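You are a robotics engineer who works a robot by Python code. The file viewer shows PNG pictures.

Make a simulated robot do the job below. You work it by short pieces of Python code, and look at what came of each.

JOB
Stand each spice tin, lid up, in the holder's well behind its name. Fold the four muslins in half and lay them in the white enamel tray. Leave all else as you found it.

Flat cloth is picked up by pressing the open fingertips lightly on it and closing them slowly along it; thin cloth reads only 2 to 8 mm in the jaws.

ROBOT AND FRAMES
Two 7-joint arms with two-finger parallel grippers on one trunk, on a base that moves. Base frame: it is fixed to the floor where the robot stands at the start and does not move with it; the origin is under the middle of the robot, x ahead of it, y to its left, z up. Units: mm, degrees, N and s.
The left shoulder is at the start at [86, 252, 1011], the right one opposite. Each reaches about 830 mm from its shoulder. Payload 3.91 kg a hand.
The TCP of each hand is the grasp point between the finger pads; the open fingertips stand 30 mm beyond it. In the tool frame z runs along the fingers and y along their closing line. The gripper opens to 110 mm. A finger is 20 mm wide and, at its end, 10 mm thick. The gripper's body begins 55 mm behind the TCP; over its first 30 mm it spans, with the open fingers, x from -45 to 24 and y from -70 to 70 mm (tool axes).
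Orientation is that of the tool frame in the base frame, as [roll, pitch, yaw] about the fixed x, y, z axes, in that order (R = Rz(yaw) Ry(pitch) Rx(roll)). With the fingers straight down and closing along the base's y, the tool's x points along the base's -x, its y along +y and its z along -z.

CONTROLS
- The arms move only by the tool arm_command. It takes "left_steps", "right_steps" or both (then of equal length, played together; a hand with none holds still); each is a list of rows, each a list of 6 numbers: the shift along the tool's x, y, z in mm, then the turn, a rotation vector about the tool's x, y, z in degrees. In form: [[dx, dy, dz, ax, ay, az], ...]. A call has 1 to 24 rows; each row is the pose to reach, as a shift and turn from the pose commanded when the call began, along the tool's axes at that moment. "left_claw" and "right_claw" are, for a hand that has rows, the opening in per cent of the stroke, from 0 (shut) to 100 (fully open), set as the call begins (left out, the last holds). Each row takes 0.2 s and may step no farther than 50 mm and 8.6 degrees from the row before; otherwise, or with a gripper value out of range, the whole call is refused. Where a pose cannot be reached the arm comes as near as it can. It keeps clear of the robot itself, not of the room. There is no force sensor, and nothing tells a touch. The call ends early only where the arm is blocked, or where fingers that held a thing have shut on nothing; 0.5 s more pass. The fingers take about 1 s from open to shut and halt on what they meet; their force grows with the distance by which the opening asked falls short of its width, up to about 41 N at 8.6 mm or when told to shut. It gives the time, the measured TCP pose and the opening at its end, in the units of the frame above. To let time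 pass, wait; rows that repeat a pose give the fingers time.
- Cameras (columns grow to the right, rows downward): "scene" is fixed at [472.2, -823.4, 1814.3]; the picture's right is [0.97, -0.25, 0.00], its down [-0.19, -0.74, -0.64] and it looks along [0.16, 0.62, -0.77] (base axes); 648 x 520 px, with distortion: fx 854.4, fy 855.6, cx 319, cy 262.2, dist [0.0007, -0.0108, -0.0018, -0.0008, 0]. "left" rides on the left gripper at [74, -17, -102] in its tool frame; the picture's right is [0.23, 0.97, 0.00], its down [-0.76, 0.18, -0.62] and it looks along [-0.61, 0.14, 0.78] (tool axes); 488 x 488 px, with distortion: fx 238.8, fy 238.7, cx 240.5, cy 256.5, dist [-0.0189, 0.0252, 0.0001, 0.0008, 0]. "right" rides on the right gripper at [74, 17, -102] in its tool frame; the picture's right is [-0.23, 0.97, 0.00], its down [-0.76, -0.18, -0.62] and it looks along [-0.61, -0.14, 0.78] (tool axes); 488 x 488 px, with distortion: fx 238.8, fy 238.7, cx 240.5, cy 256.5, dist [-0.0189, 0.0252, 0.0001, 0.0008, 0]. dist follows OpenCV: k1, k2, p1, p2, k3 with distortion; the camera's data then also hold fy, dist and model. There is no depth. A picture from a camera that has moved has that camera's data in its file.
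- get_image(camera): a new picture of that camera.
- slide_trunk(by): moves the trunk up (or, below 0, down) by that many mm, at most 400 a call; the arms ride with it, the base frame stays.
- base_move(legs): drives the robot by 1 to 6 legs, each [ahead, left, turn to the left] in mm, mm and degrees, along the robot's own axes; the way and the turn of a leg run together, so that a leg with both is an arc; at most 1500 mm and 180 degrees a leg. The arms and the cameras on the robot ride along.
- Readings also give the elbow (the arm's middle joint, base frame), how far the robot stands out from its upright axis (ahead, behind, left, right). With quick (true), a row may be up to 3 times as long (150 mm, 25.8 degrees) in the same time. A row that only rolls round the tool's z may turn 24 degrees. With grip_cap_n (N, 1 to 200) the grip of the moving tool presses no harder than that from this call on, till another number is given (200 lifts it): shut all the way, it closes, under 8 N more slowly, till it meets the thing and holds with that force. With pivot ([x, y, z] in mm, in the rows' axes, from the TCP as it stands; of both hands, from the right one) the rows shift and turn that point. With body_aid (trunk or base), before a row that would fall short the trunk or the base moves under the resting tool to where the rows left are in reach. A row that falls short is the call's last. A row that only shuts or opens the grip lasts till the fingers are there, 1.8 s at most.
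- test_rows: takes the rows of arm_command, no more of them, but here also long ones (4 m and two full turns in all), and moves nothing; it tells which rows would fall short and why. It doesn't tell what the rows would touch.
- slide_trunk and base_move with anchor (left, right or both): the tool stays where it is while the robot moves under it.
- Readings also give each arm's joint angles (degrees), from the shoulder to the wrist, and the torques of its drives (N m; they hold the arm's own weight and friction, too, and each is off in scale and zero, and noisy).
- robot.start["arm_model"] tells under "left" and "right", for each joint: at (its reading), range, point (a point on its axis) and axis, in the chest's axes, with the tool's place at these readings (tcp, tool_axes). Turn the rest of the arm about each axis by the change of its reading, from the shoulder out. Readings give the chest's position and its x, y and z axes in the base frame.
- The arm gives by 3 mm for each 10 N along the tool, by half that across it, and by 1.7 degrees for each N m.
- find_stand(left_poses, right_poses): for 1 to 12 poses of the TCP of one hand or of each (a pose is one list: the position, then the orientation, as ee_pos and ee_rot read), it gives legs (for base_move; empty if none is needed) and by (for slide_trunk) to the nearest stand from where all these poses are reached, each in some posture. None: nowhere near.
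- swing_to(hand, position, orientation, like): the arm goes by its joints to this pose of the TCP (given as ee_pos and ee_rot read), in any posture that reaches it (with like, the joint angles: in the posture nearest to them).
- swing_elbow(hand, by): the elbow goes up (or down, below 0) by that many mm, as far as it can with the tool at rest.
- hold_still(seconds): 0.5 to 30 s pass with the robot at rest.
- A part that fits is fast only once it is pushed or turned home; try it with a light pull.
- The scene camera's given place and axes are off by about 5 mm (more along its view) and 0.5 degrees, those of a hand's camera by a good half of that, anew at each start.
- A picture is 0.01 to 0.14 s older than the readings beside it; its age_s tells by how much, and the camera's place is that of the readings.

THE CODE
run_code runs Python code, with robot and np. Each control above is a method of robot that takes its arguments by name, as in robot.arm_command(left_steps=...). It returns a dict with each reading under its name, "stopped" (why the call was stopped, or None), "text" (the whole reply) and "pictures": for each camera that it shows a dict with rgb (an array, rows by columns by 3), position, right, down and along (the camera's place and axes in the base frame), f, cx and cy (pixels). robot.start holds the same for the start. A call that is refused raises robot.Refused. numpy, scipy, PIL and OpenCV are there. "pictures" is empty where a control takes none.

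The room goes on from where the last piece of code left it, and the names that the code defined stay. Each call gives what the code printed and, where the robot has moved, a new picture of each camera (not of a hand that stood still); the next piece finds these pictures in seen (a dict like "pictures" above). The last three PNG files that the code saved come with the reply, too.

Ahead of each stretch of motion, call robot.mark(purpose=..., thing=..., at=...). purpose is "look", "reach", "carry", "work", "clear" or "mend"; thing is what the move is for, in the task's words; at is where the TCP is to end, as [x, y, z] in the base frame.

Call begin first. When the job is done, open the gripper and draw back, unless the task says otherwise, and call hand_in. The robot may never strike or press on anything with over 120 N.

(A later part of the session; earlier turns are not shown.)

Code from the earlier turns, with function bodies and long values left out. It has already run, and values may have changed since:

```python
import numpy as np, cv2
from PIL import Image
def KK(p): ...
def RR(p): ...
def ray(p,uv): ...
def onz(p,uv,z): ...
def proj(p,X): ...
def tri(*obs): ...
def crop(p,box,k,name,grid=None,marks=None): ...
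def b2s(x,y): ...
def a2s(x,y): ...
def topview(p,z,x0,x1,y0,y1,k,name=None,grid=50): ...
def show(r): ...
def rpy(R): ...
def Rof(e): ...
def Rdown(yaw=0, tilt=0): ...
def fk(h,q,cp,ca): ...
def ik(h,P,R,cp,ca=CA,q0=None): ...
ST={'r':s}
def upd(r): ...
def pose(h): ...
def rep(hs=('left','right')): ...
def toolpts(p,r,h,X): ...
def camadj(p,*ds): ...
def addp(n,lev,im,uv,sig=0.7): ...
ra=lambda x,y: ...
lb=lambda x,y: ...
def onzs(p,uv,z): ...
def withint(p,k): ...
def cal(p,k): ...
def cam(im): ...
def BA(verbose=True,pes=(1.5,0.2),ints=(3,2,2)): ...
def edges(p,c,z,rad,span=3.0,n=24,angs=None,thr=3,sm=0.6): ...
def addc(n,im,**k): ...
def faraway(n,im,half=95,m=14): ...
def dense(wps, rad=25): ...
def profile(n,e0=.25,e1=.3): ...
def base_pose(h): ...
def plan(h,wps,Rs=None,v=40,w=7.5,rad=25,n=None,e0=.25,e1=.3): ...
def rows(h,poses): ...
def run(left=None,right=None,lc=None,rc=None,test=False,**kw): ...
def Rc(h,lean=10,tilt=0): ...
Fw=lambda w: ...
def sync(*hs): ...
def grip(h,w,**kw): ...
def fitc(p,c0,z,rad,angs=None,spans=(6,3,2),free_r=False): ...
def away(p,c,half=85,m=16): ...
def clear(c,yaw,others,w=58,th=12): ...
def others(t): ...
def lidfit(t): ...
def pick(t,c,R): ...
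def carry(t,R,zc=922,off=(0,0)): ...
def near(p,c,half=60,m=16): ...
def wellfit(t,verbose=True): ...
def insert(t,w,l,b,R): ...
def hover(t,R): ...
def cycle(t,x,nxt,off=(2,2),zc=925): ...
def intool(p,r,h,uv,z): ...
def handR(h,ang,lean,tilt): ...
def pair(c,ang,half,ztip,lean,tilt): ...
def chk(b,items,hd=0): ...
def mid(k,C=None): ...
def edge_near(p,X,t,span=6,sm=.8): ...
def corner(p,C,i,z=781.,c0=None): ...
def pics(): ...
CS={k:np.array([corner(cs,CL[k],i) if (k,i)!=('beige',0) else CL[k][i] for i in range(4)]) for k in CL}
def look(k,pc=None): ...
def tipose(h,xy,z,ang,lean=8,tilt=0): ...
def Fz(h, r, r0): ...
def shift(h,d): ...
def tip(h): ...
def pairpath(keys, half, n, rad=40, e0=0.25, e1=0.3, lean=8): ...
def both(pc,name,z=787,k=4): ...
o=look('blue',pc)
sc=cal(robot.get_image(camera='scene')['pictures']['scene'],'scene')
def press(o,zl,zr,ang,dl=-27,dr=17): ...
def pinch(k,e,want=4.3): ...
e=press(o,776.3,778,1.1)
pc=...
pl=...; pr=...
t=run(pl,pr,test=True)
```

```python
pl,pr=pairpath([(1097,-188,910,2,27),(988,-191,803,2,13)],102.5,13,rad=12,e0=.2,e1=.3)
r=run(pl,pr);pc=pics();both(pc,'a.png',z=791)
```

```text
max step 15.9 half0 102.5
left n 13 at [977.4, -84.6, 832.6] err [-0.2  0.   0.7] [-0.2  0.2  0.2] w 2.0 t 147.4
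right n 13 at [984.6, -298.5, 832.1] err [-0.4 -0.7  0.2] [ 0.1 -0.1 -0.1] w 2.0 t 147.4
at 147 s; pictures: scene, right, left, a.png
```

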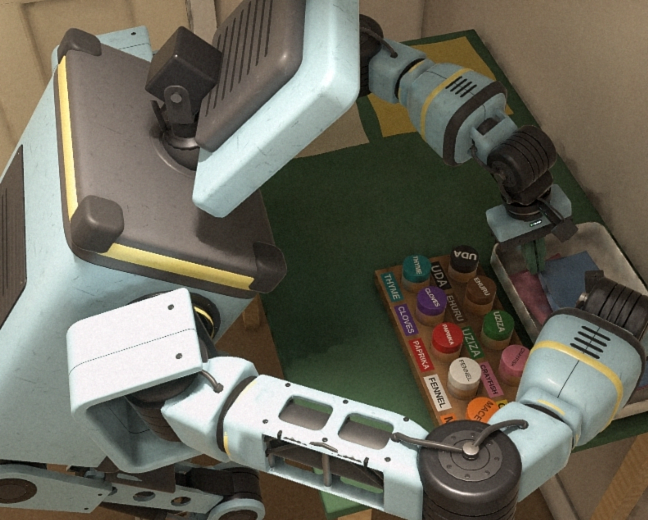

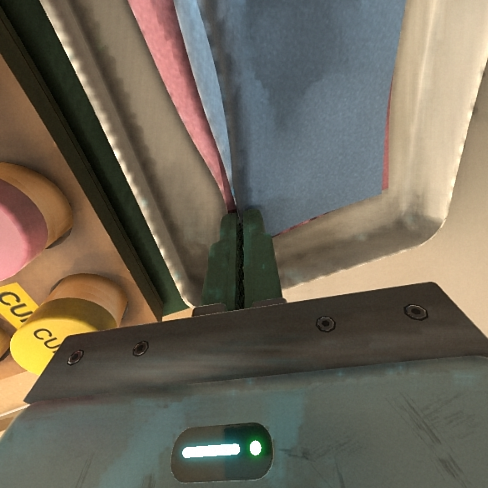

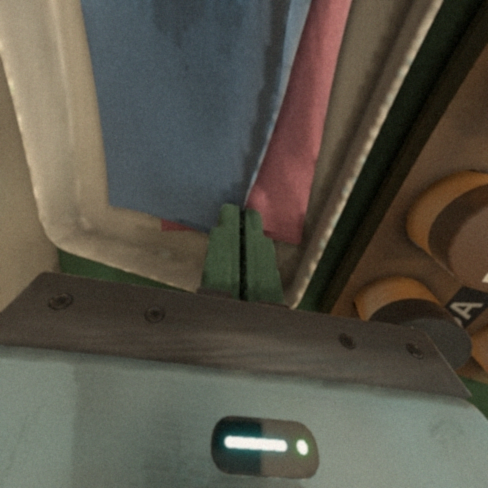

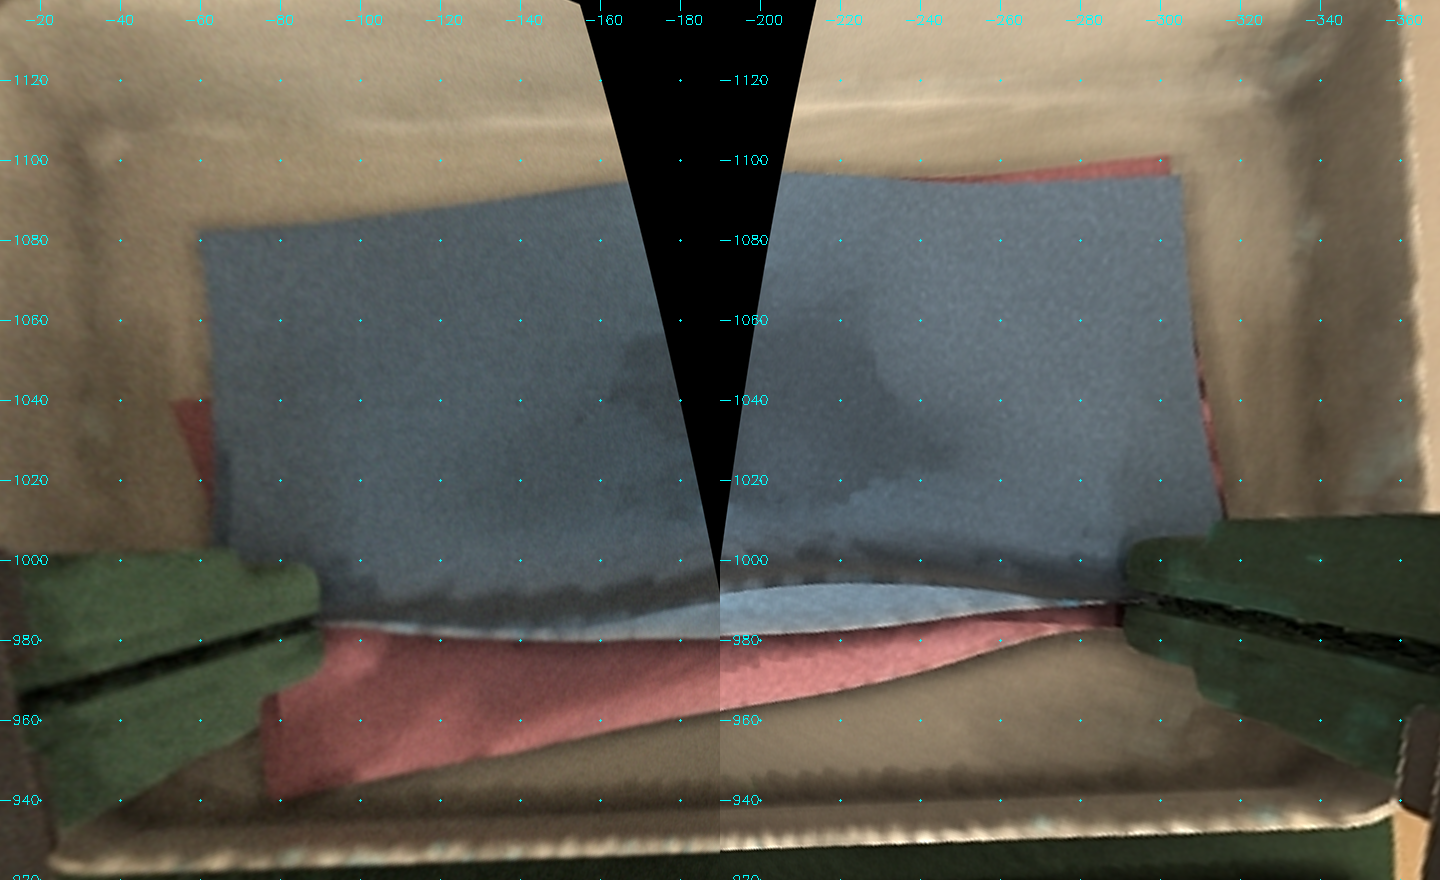

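```python
c,ang=mid('yellow',CS['yellow']);B=np.array([24.,235.])
chk((346+B[0],-45.5+B[1]),[('y',pair(c,1,104,780,8,0)),('y hi',pair(c+[5,0],1,104,950,8,12))])
pl,pr=pairpath([(975,-191,820,2,12),(975,-188,880,2,8),(c[0]-B[0],c[1]-B[1]-60,880,1,0),(c[0]-B[0],c[1]-B[1],835,1,0)],104,18,rad=[10,30,30],e0=.35,e1=.25)
t=run(pl,pr,test=True);print(t)
if 'every row' in t:
    robot.mark(purpose='clear',thing='blue muslin',at=[975,-295,910])
    grip('both',26,grip_cap_n=200)
    robot.mark(purpose='reach',thing='yellow muslin',at=[c[0],c[1]-108,812])
    r=run(pl,pr)
    sc=cal(robot.get_image(camera='scene')['pictures']['scene'],'scene');_=topview(sc,791,900,1150,-380,0,3,'a.png',grid=20)
    print(r['stands out'])
```

```text
y l [130, 49, -100, 81, -79, 80, -58] 0.0 r [127, -12, -98, 43, -78, 79, -37] 0.0
y hi l [145, 52, -94, 86, -79, 89, -55] 0.0 r [144, -9, -93, 51, -77, 84, -31] 0.0
max step 33.3 half0 102.5
every row is in reach
grip 26.0 26.0 t 147.9
left n 18 at [949.7, 276.7, 864.8] err [0.7 0.1 0.1] [-0.1  0.2 -0. ] w 26.0 t 152.8
right n 18 at [952.7, 59.7, 864.4] err [-0.1 -0.6 -0.3] [0.1 0.2 0. ] w 26.0 t 152.8
[660.0, 320.0, 550.0, 320.0]
at 153 s; pictures: scene, right, left, a.png
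```

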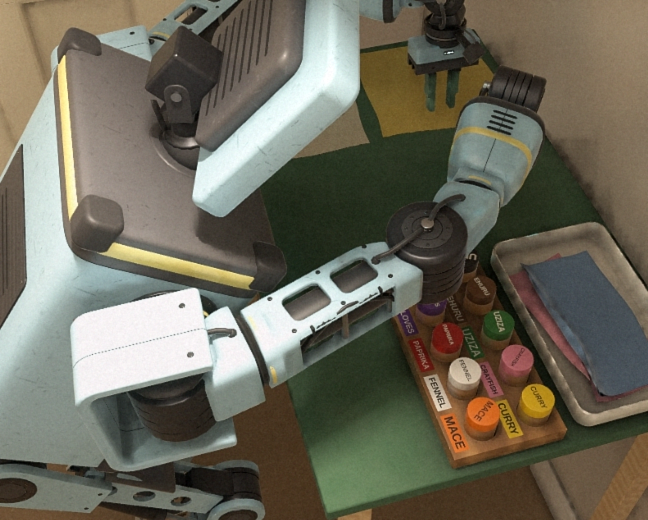

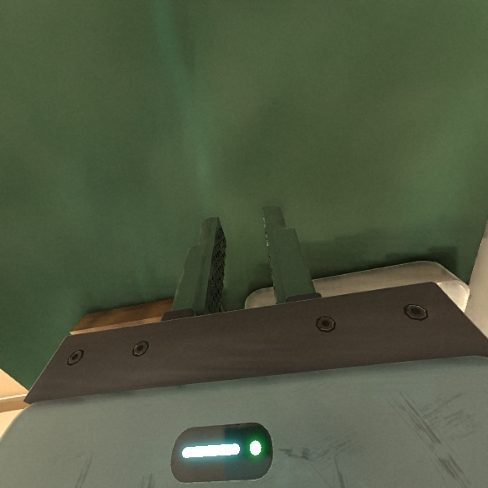

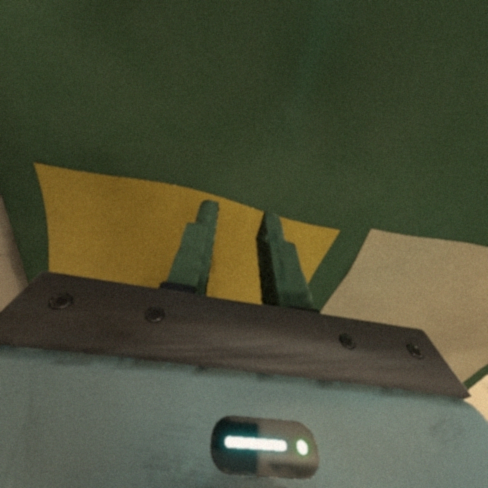

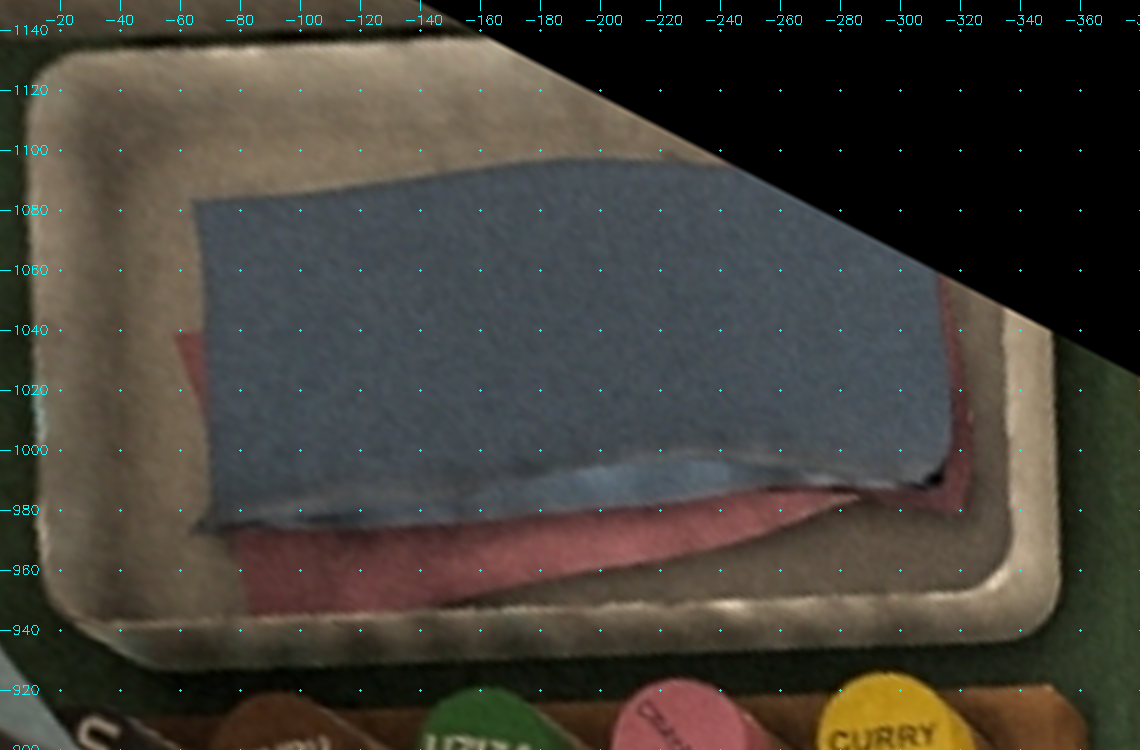

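```python
r=upd(robot.base_move(legs=[[24,235,0]]));sync('left','right');rep()
pc=pics();o=look('yellow',pc)
sc=cal(robot.get_image(camera='scene')['pictures']['scene'],'scene');crop(sc,(480,210,648,440),6,'a.png',20)
```

```text
left [972.6, 514.4, 864.8] [179.8, -8.2, -89.0] w 26.0 q [130.5, 48.8, -91.2, 80.2, -80.0, 89.2, -57.5]
right [976.5, 298.3, 864.8] [-179.9, -8.1, 90.9] w 26.0 q [129.2, -12.0, -88.6, 42.1, -82.9, 86.9, -36.6]
t 155.3 base [369.6, 192.4, 0.2] chest [439.4, 192.6, 1022.6]
left [-3.2  4.9] [-0.3  4.3] len 253.9 251.0 z cloth 783.2 mid [971.  535.9]
right [-1.3  3.3] [1.  2.1] len 254.9 252.6 z cloth 782.8 mid [976.9 284.3]
at 155 s; pictures: scene, right, left, left.png, right.png, a.png
```

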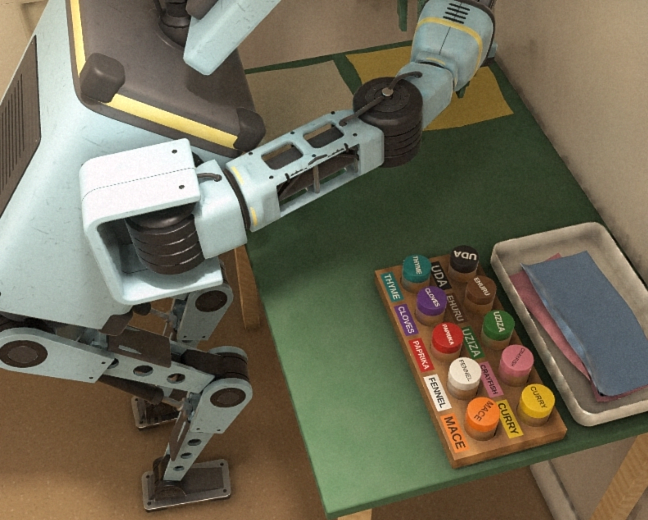

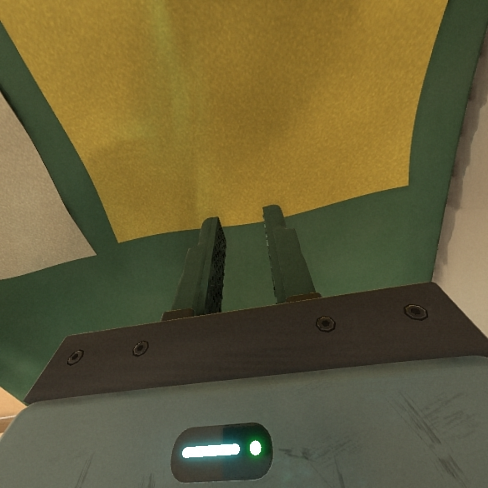

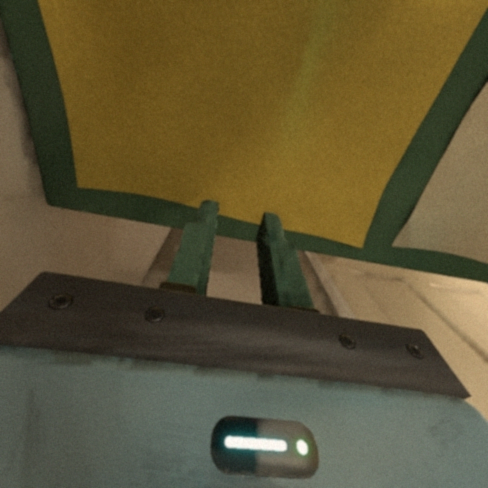

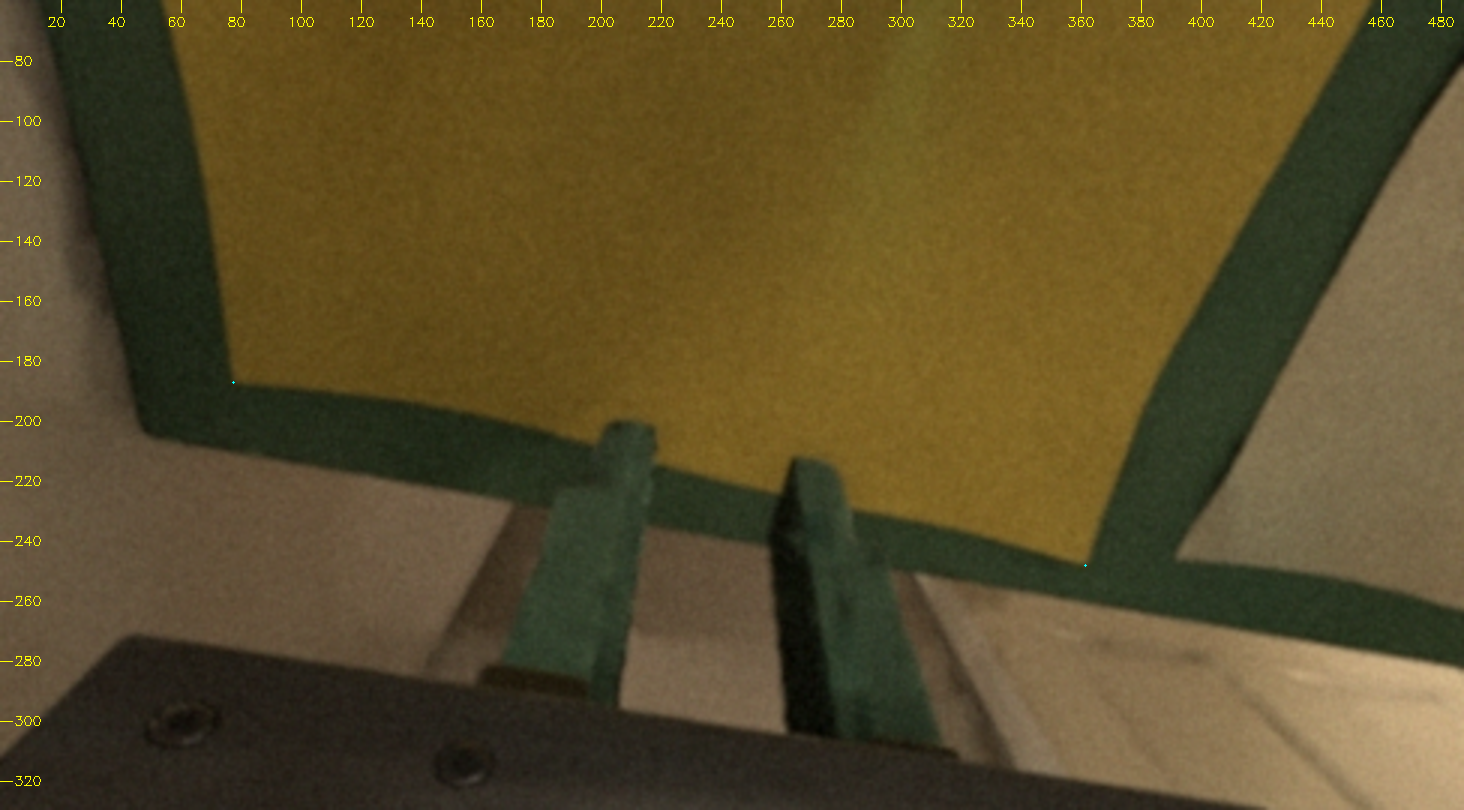

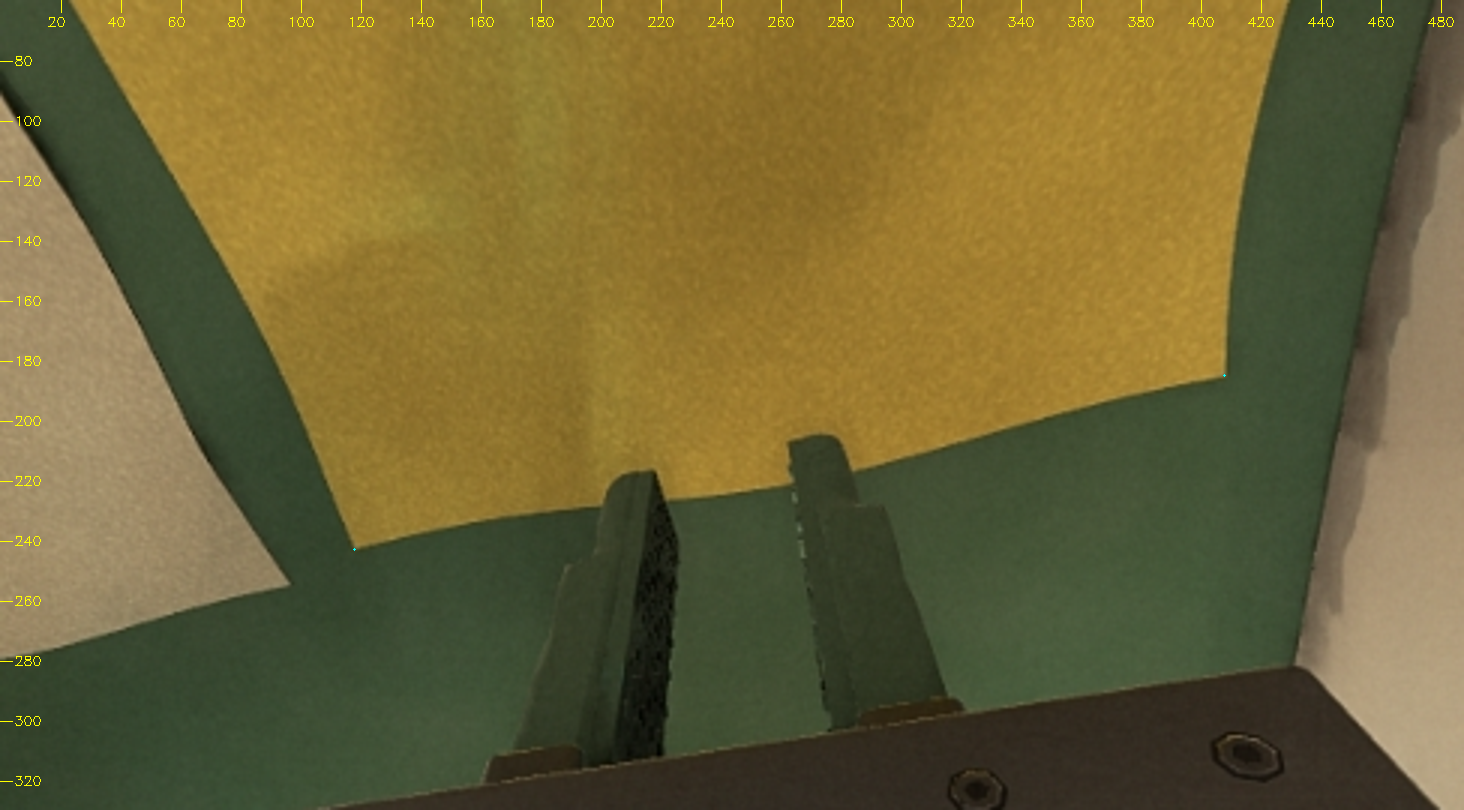

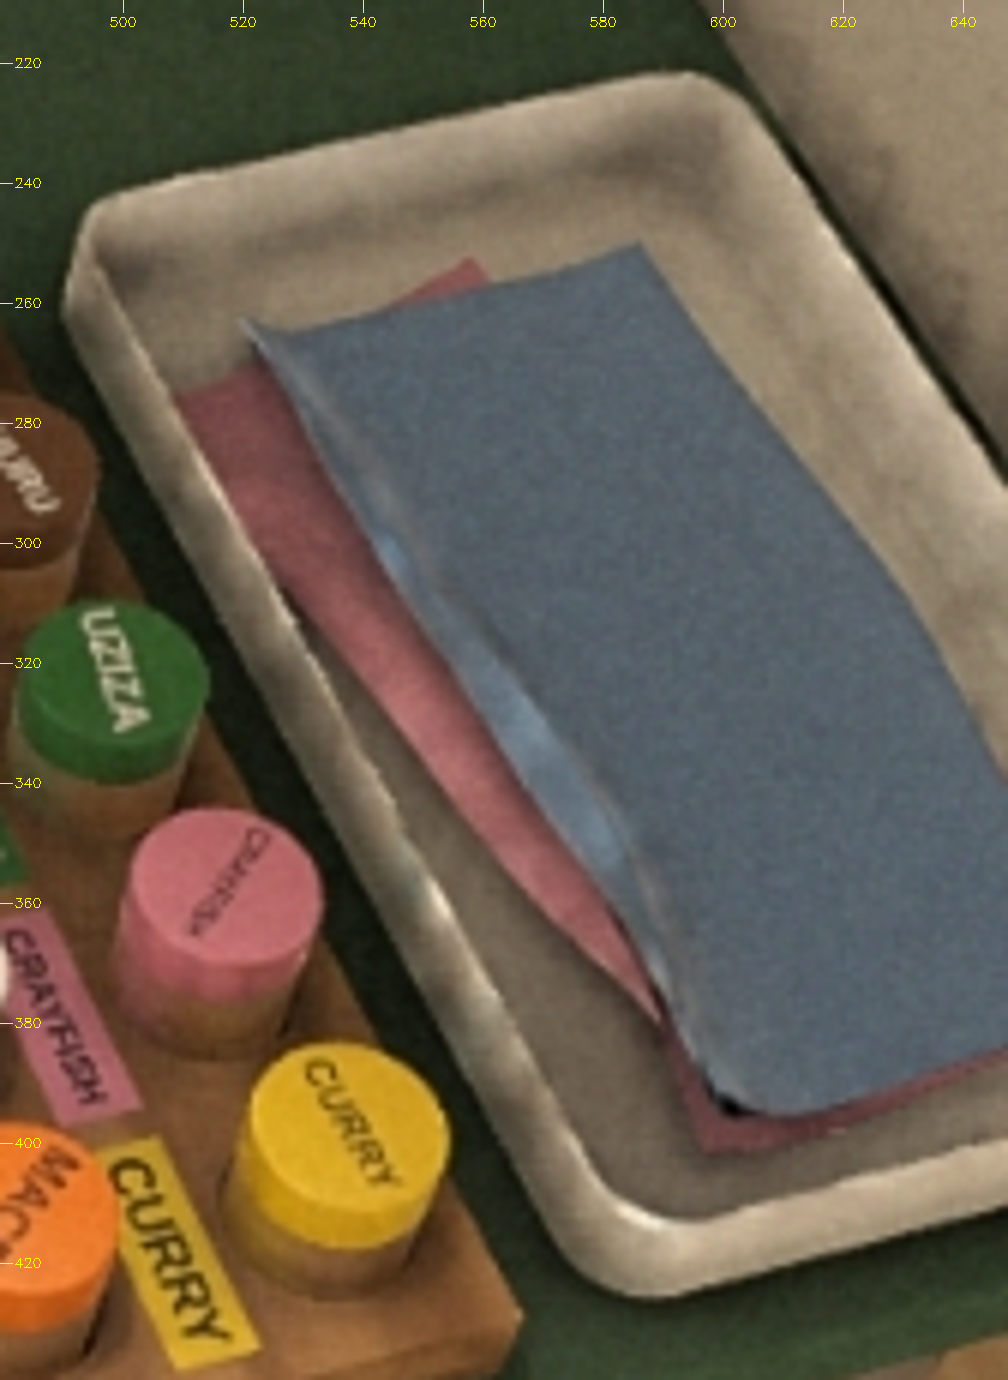

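```python
def press(o,zl,zr,ang,dl=-27,dr=17):
    sync('left','right');r0=ST['r']
    a=plan('left',[tipose('left',o['left'][0]+[0.4,dl],zl,ang)[0]],handR('left',ang,8,0),n=6,e0=.3,e1=.6)
    b=plan('right',[tipose('right',o['right'][0]+[-0.2,dr],zr,ang)[0]],handR('right',ang,8,0),n=6,e0=.3,e1=.6)
    t=run(a,b,test=True);assert 'every row' in t,t
    r=run(a,b,lc=52,rc=52);print(Fz('left',r,r0),Fz('right',r,r0))
    return [r[h+'_ee_pos'][2]-base_pose(h)[0][2] for h in('left','right')]
e=press(o,776.2,777.8,1.2);print(e)
if min(e)>2.5 and max(e)<6.5 and min(ST['r']['left_width'],ST['r']['right_width'])>50: pc=pinch('yellow',e)
```

```text
left n 6 at [971.3, 511.9, 809.8] err [-0.  -1.2  3.9] [-0.1  0.2 -0.2] w 51.8 t 157.1
right n 6 at [976.7, 296.5, 812.3] err [-0.1 -0.6  4.8] [ 0.3 -0.1 -0.2] w 52.1 t 157.1
[1.2 0.1 9.3] [ 0.5 -3.  11.5]
[np.float64(3.89195793775275), np.float64(4.791957937752841)]
left n 8 at [970.1, 511.2, 809.9] err [-1.2 -1.9  4.4] [-0.   0.2 -0. ] w 8.3 t 160.8
right n 8 at [976.3, 296.7, 812.4] err [-0.5 -0.4  4.4] [0.1 0.1 0.2] w 2.2 t 160.8
left [970.1 507.  780.2]
right [976.1 300.9 782.7]
at 161 s; pictures: scene, right, left, a.png
```

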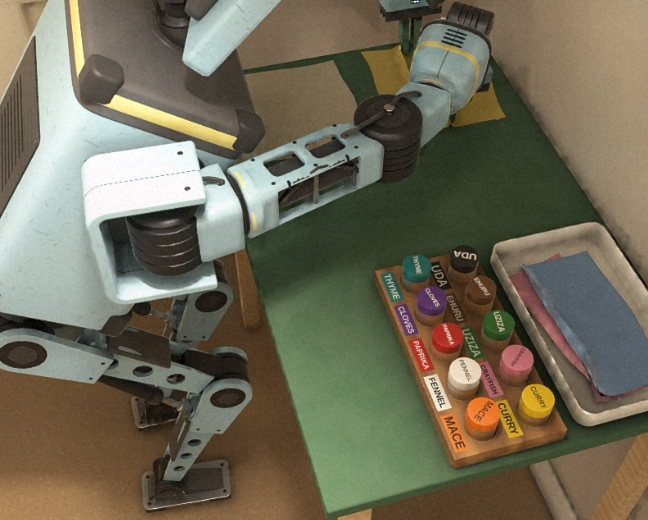

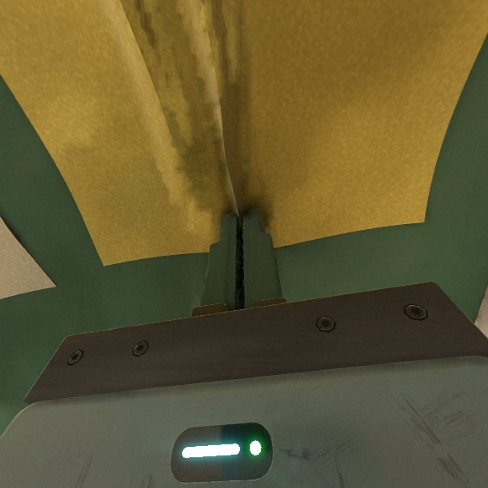

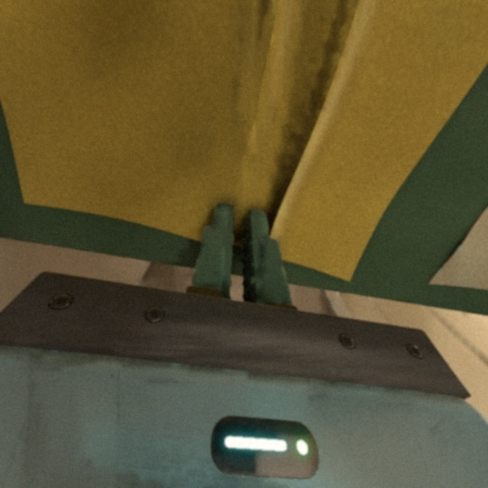

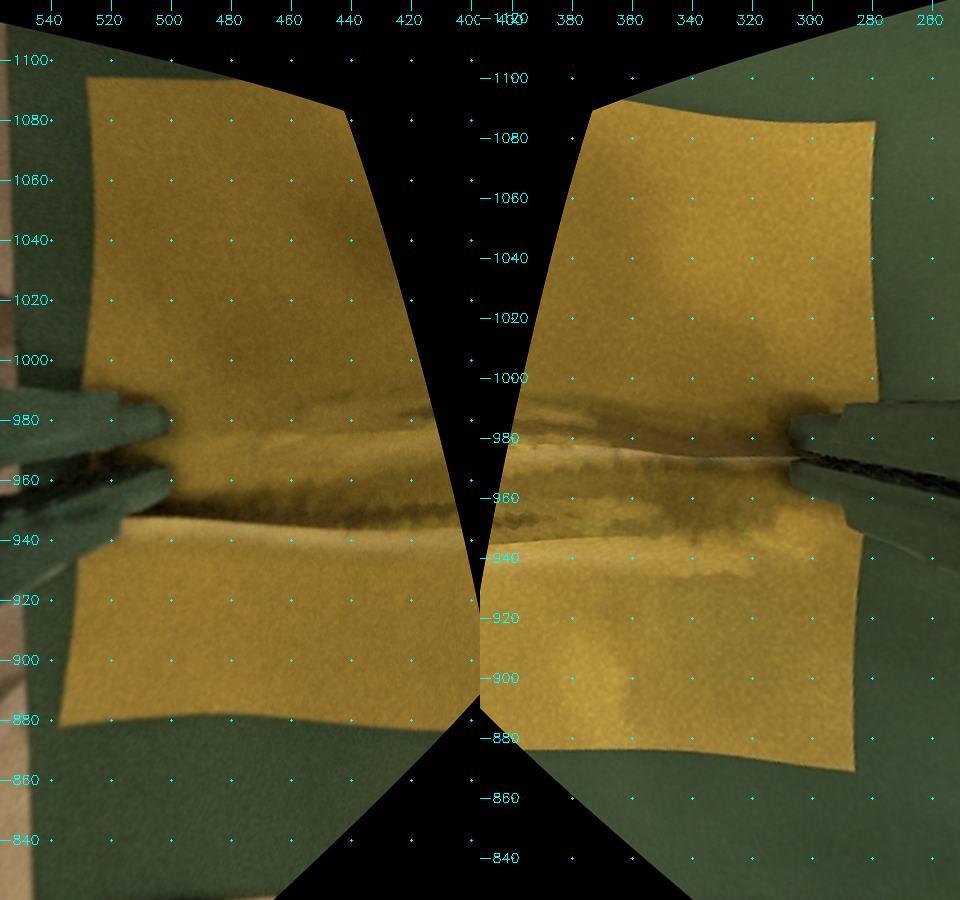

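```python
pL,RL=base_pose('left');T=pL+30*RL[:,2]
pl=[(pL+[0,0,3],RL)]+[tipose('left',T[:2],z,1.2,le) for z,le in((784,8),(793,6.5),(802,4.5),(806,3))]
pr=shift('right',[0,0,1])*5
t=run(pl,pr,test=True);print(t)
robot.mark(purpose='mend',thing='yellow muslin',at=pl[-1][0].tolist())
r=run(pl,pr,lc=52,rc=52)
def ends(pc,nm='a.png',z=782.5):
    o=[]
    for h in('left','right'):
        T=tip(h);_=topview(pc[h],z,tip('left')[0]-150,tip('left')[0]+150,T[1]-(110 if h=='left' else 50),T[1]+(50 if h=='left' else 110),4,nm,grid=20);o.append(np.array(Image.open(nm)));print(h,T)
    Image.fromarray(np.hstack([a[:1200] for a in o])).save(nm)
pc=pics();ends(pc)
```

```text
every row is in reach
left n 5 at [971.3, 509.6, 836.6] err [-0.1 -0.8  0.6] [-0.2 -0.   0.1] w 51.8 t 162.2
right n 5 at [977.9, 295.8, 812.4] err [ 1.1 -1.3  3.4] [ 0.2 -0.2  0.1] w 51.4 t 162.2
left [971.3 507.9 806.6]
right [977.9 300.1 782.7]
at 162 s; pictures: scene, right, left, a.png
```

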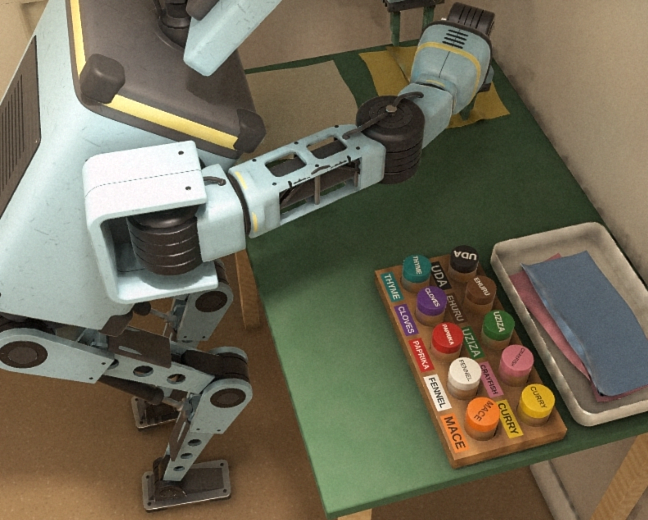

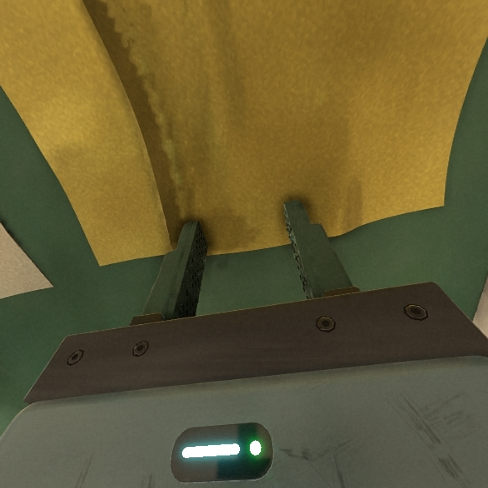

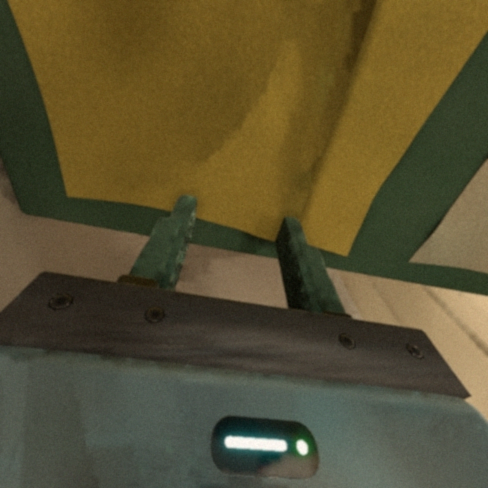

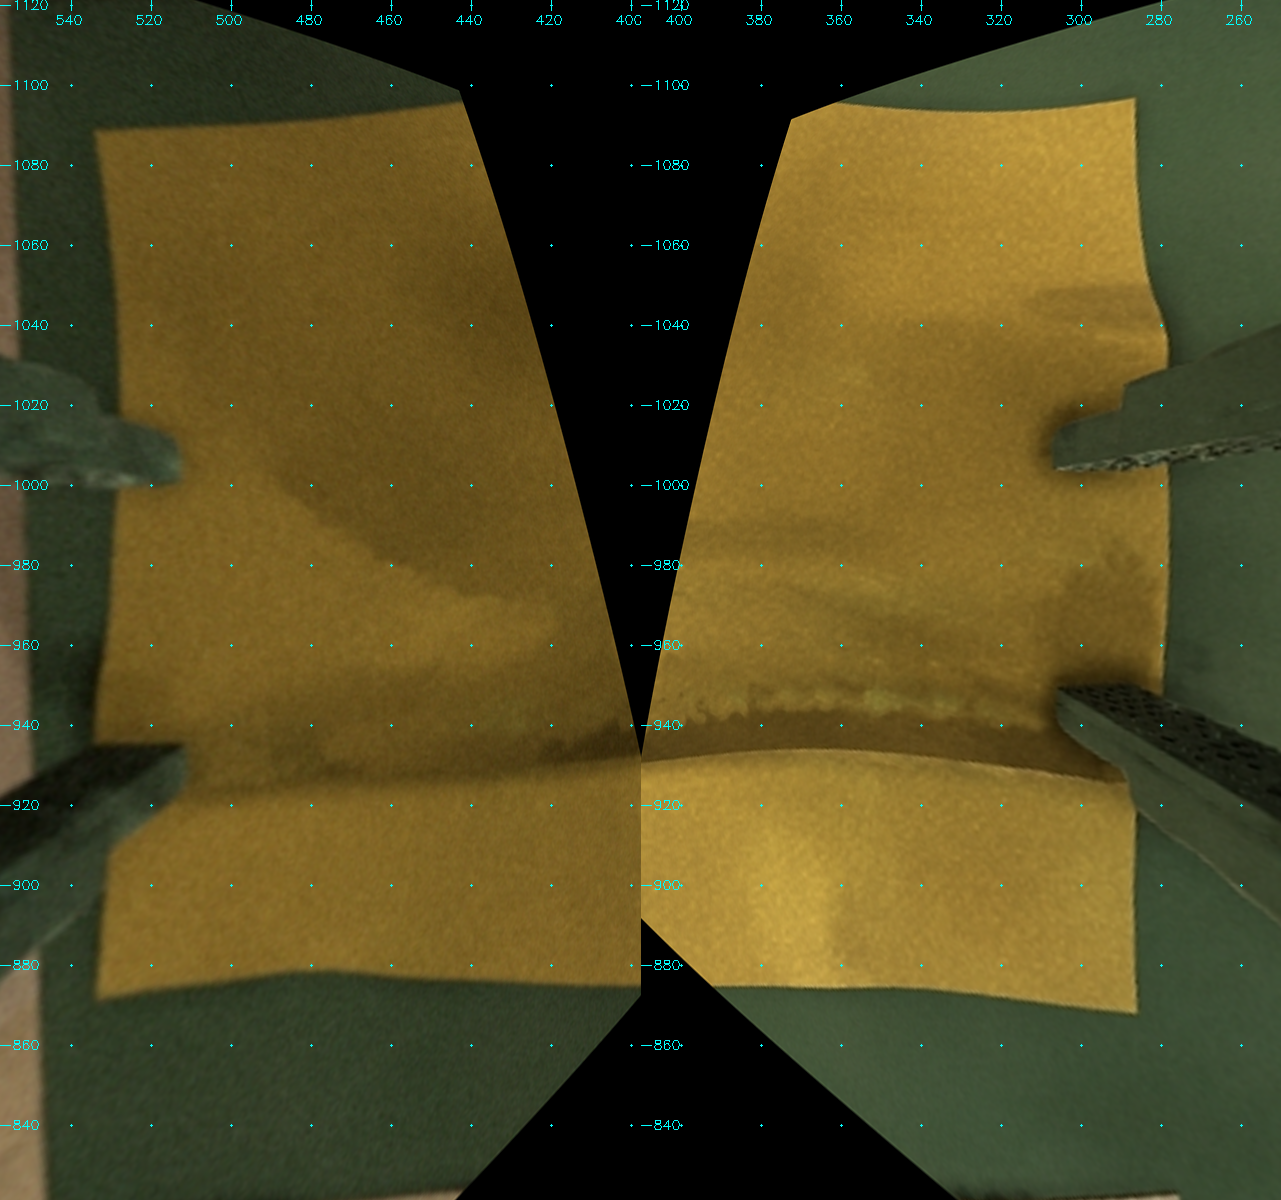

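```python
sync('left');r0=ST['r']
pl=[tipose('left',xy,z,1.2,2) for xy,z in(((973,505),798),((973,504),787),((968,504),783.5),((963.5,504),782.5),((963.5,504),778),((963.5,504),775))]
t=run(pl,None,test=True);print(t)
if 'every row' in t:
    r=run(pl,None,lc=48);print(Fz('left',r,r0))
    pc=pics();ends(pc)
```

```text
every row is in reach
left n 6 at [963.7, 505.0, 809.7] err [ 0.2 -0.   4.7] [ 0.2  0.1 -0.4] w 47.8 t 163.5
[-0.4  1.3 14.9]
left [963.7 504.1 779.7]
right [977.6 300.  782.7]
at 164 s; pictures: scene, left, a.png
```

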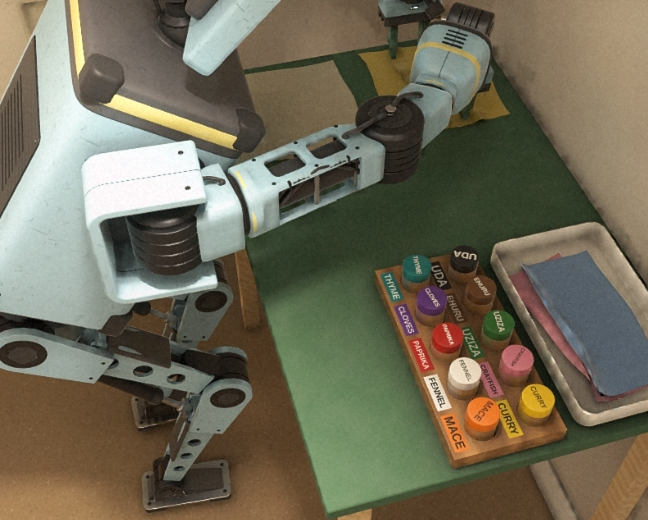

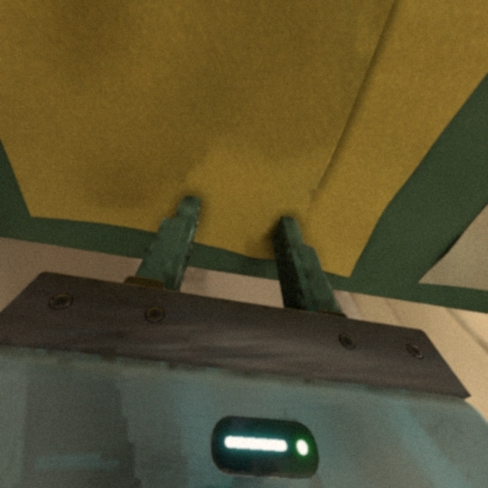

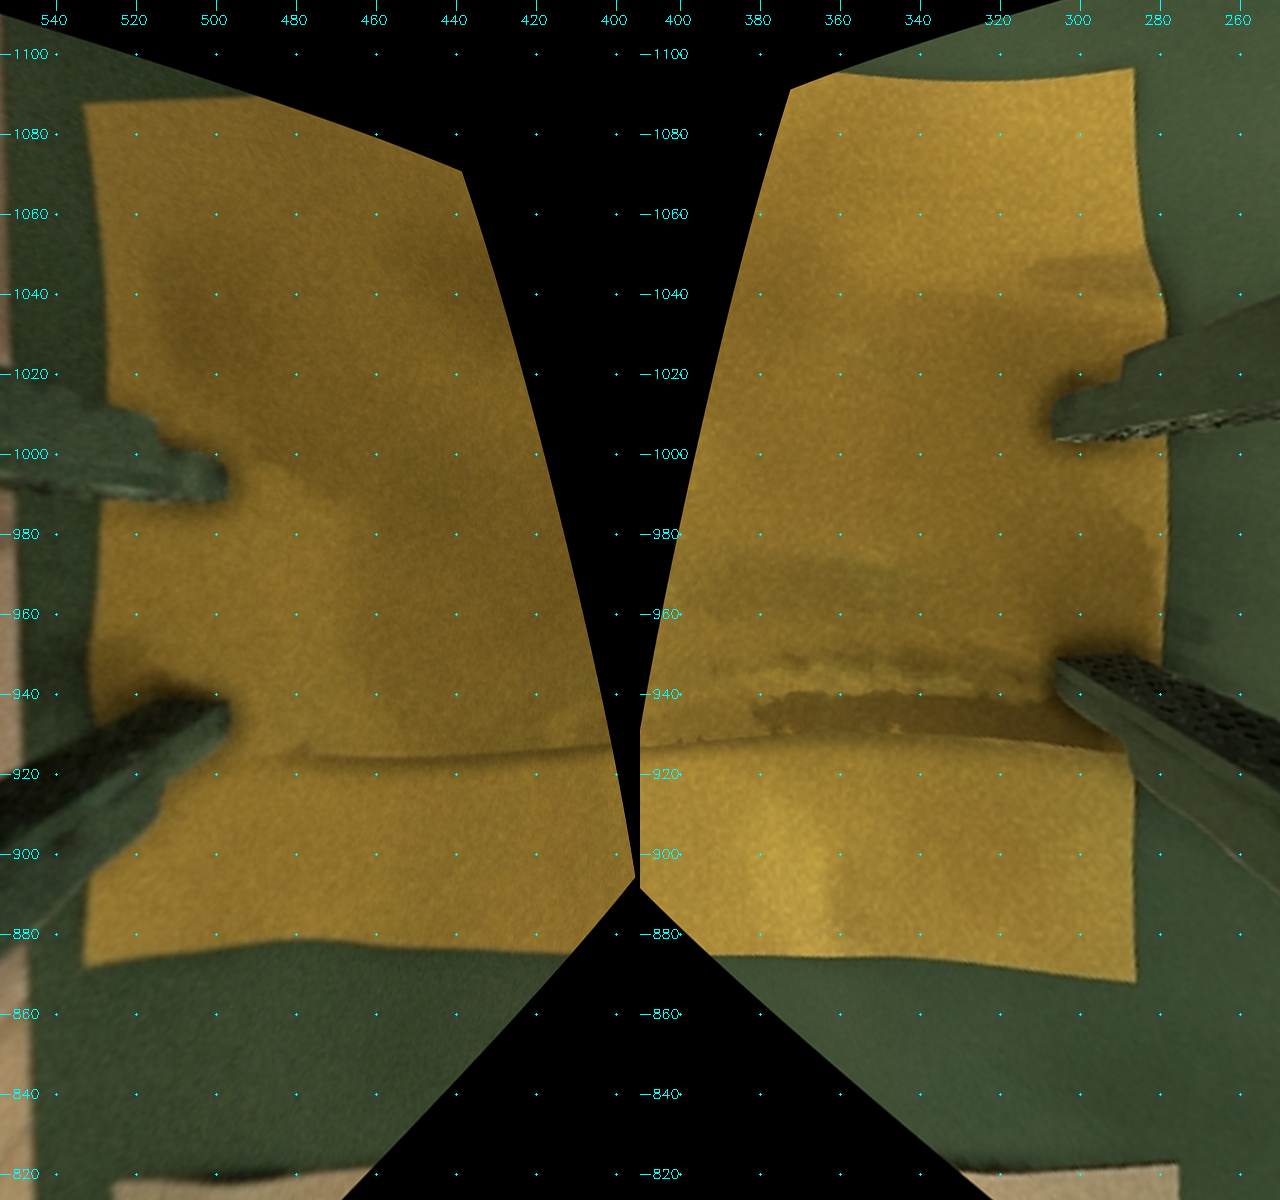

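```python
K=[((963.5,504),784,0),((955,505),795,4),((935,507),799,9),((922,508),792,10),((922,508),784.5,10),((921,508),781.3,10),((914,508),781.3,10),((903,508),781.3,10),((892,508),781.3,10),((884,508),781.3,10),((884,508),786,10),((890,508),798,8),((920,506),803,4),((950,504),799,1),((961,504),792,0)]
pl=[tipose('left',xy,z,1.2,2,tl) for xy,z,tl in K]
t=run(pl,None,test=True);print(t)
if 'every row' in t:
    robot.mark(purpose='mend',thing='yellow muslin',at=pl[-1][0].tolist())
    r=run(pl,None);pc=pics();ends(pc)
```

```text
every row is in reach
left n 15 at [961.2, 505.2, 821.5] err [ 0.2  0.2 -0.5] [0.3 0.  0. ] w 47.9 t 167.1
left [961.2 504.3 791.5]
right [977.7 300.1 782.7]
at 167 s; pictures: scene, left, a.png
```

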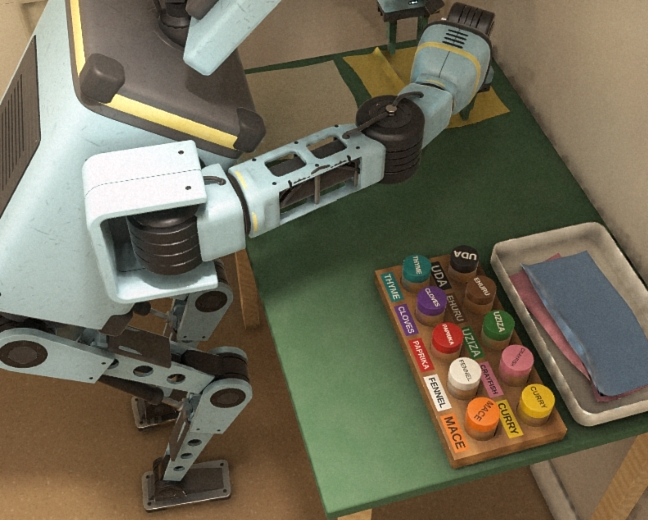

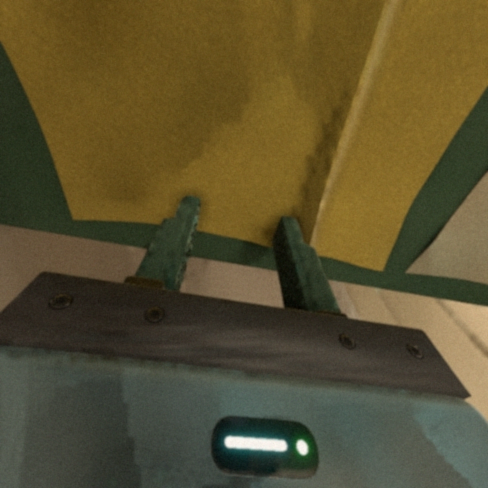

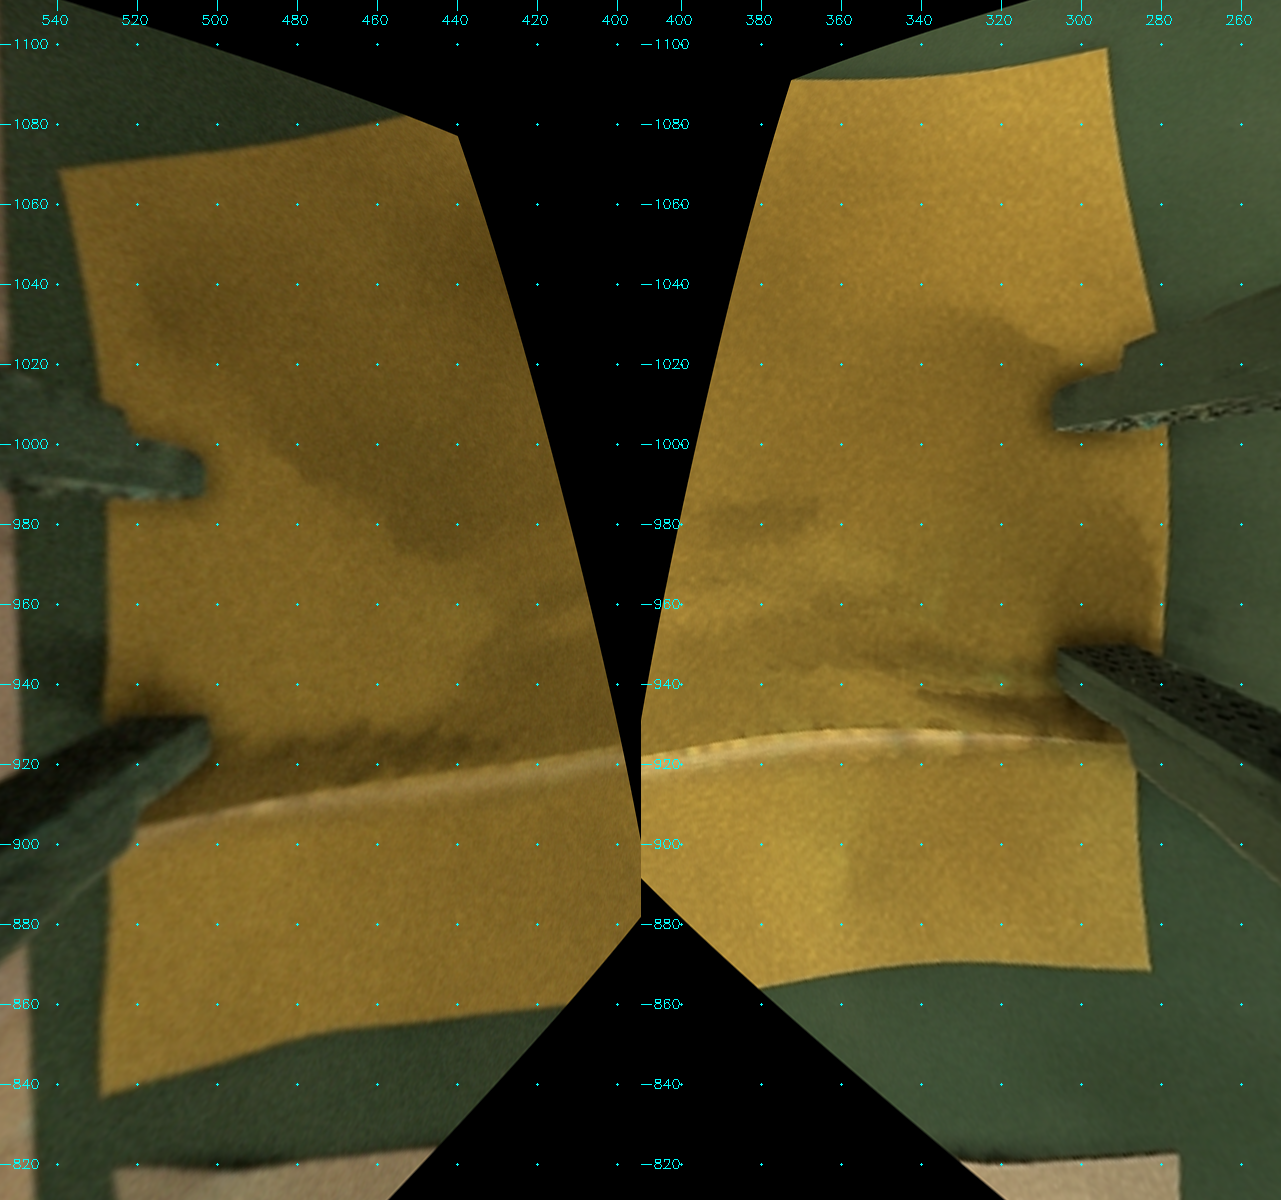

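```python
pl=[tipose('left',xy,z,a,2) for xy,z,a in(((961,504),798,1.2),((955,504),808,1.5),((935,504),812,2),((910,504),810,3),((896,504),802,4),((895,504),790,4),((895,504),781,4),((895,504),776.5,4))]
pr=[tipose('right',xy,z,1.2,le) for xy,z,le in(((977,301),790,8),((975,302),806,6.5),((960,304),812,5),((938,305),810,3.5),((927,305),802,3),((926,305),790,3),((926,305),783,3),((926,305),778.5,3))]
t=run(pl,pr,test=True);print(t)
assert 'every row' in t
robot.mark(purpose='mend',thing='yellow muslin',at=pr[-1][0].tolist())
r=run(pl[:1],pr[:1]) if False else None
r=run(pl,pr,lc=66,rc=66,grip_cap_n=200)
pc=pics();ends(pc)
```

```text
every row is in reach
left n 8 at [894.6, 505.2, 809.6] err [-0.3  0.2  3.1] [ 0.3  0.2 -0.4] w 65.8 t 169.0
right n 8 at [926.0, 302.4, 811.4] err [-0.  -1.   2.9] [ 0.  -0.1 -0. ] w 66.4 t 169.0
left [894.6 504.3 779.6]
right [926.  304.  781.4]
at 169 s; pictures: scene, right, left, a.png
```

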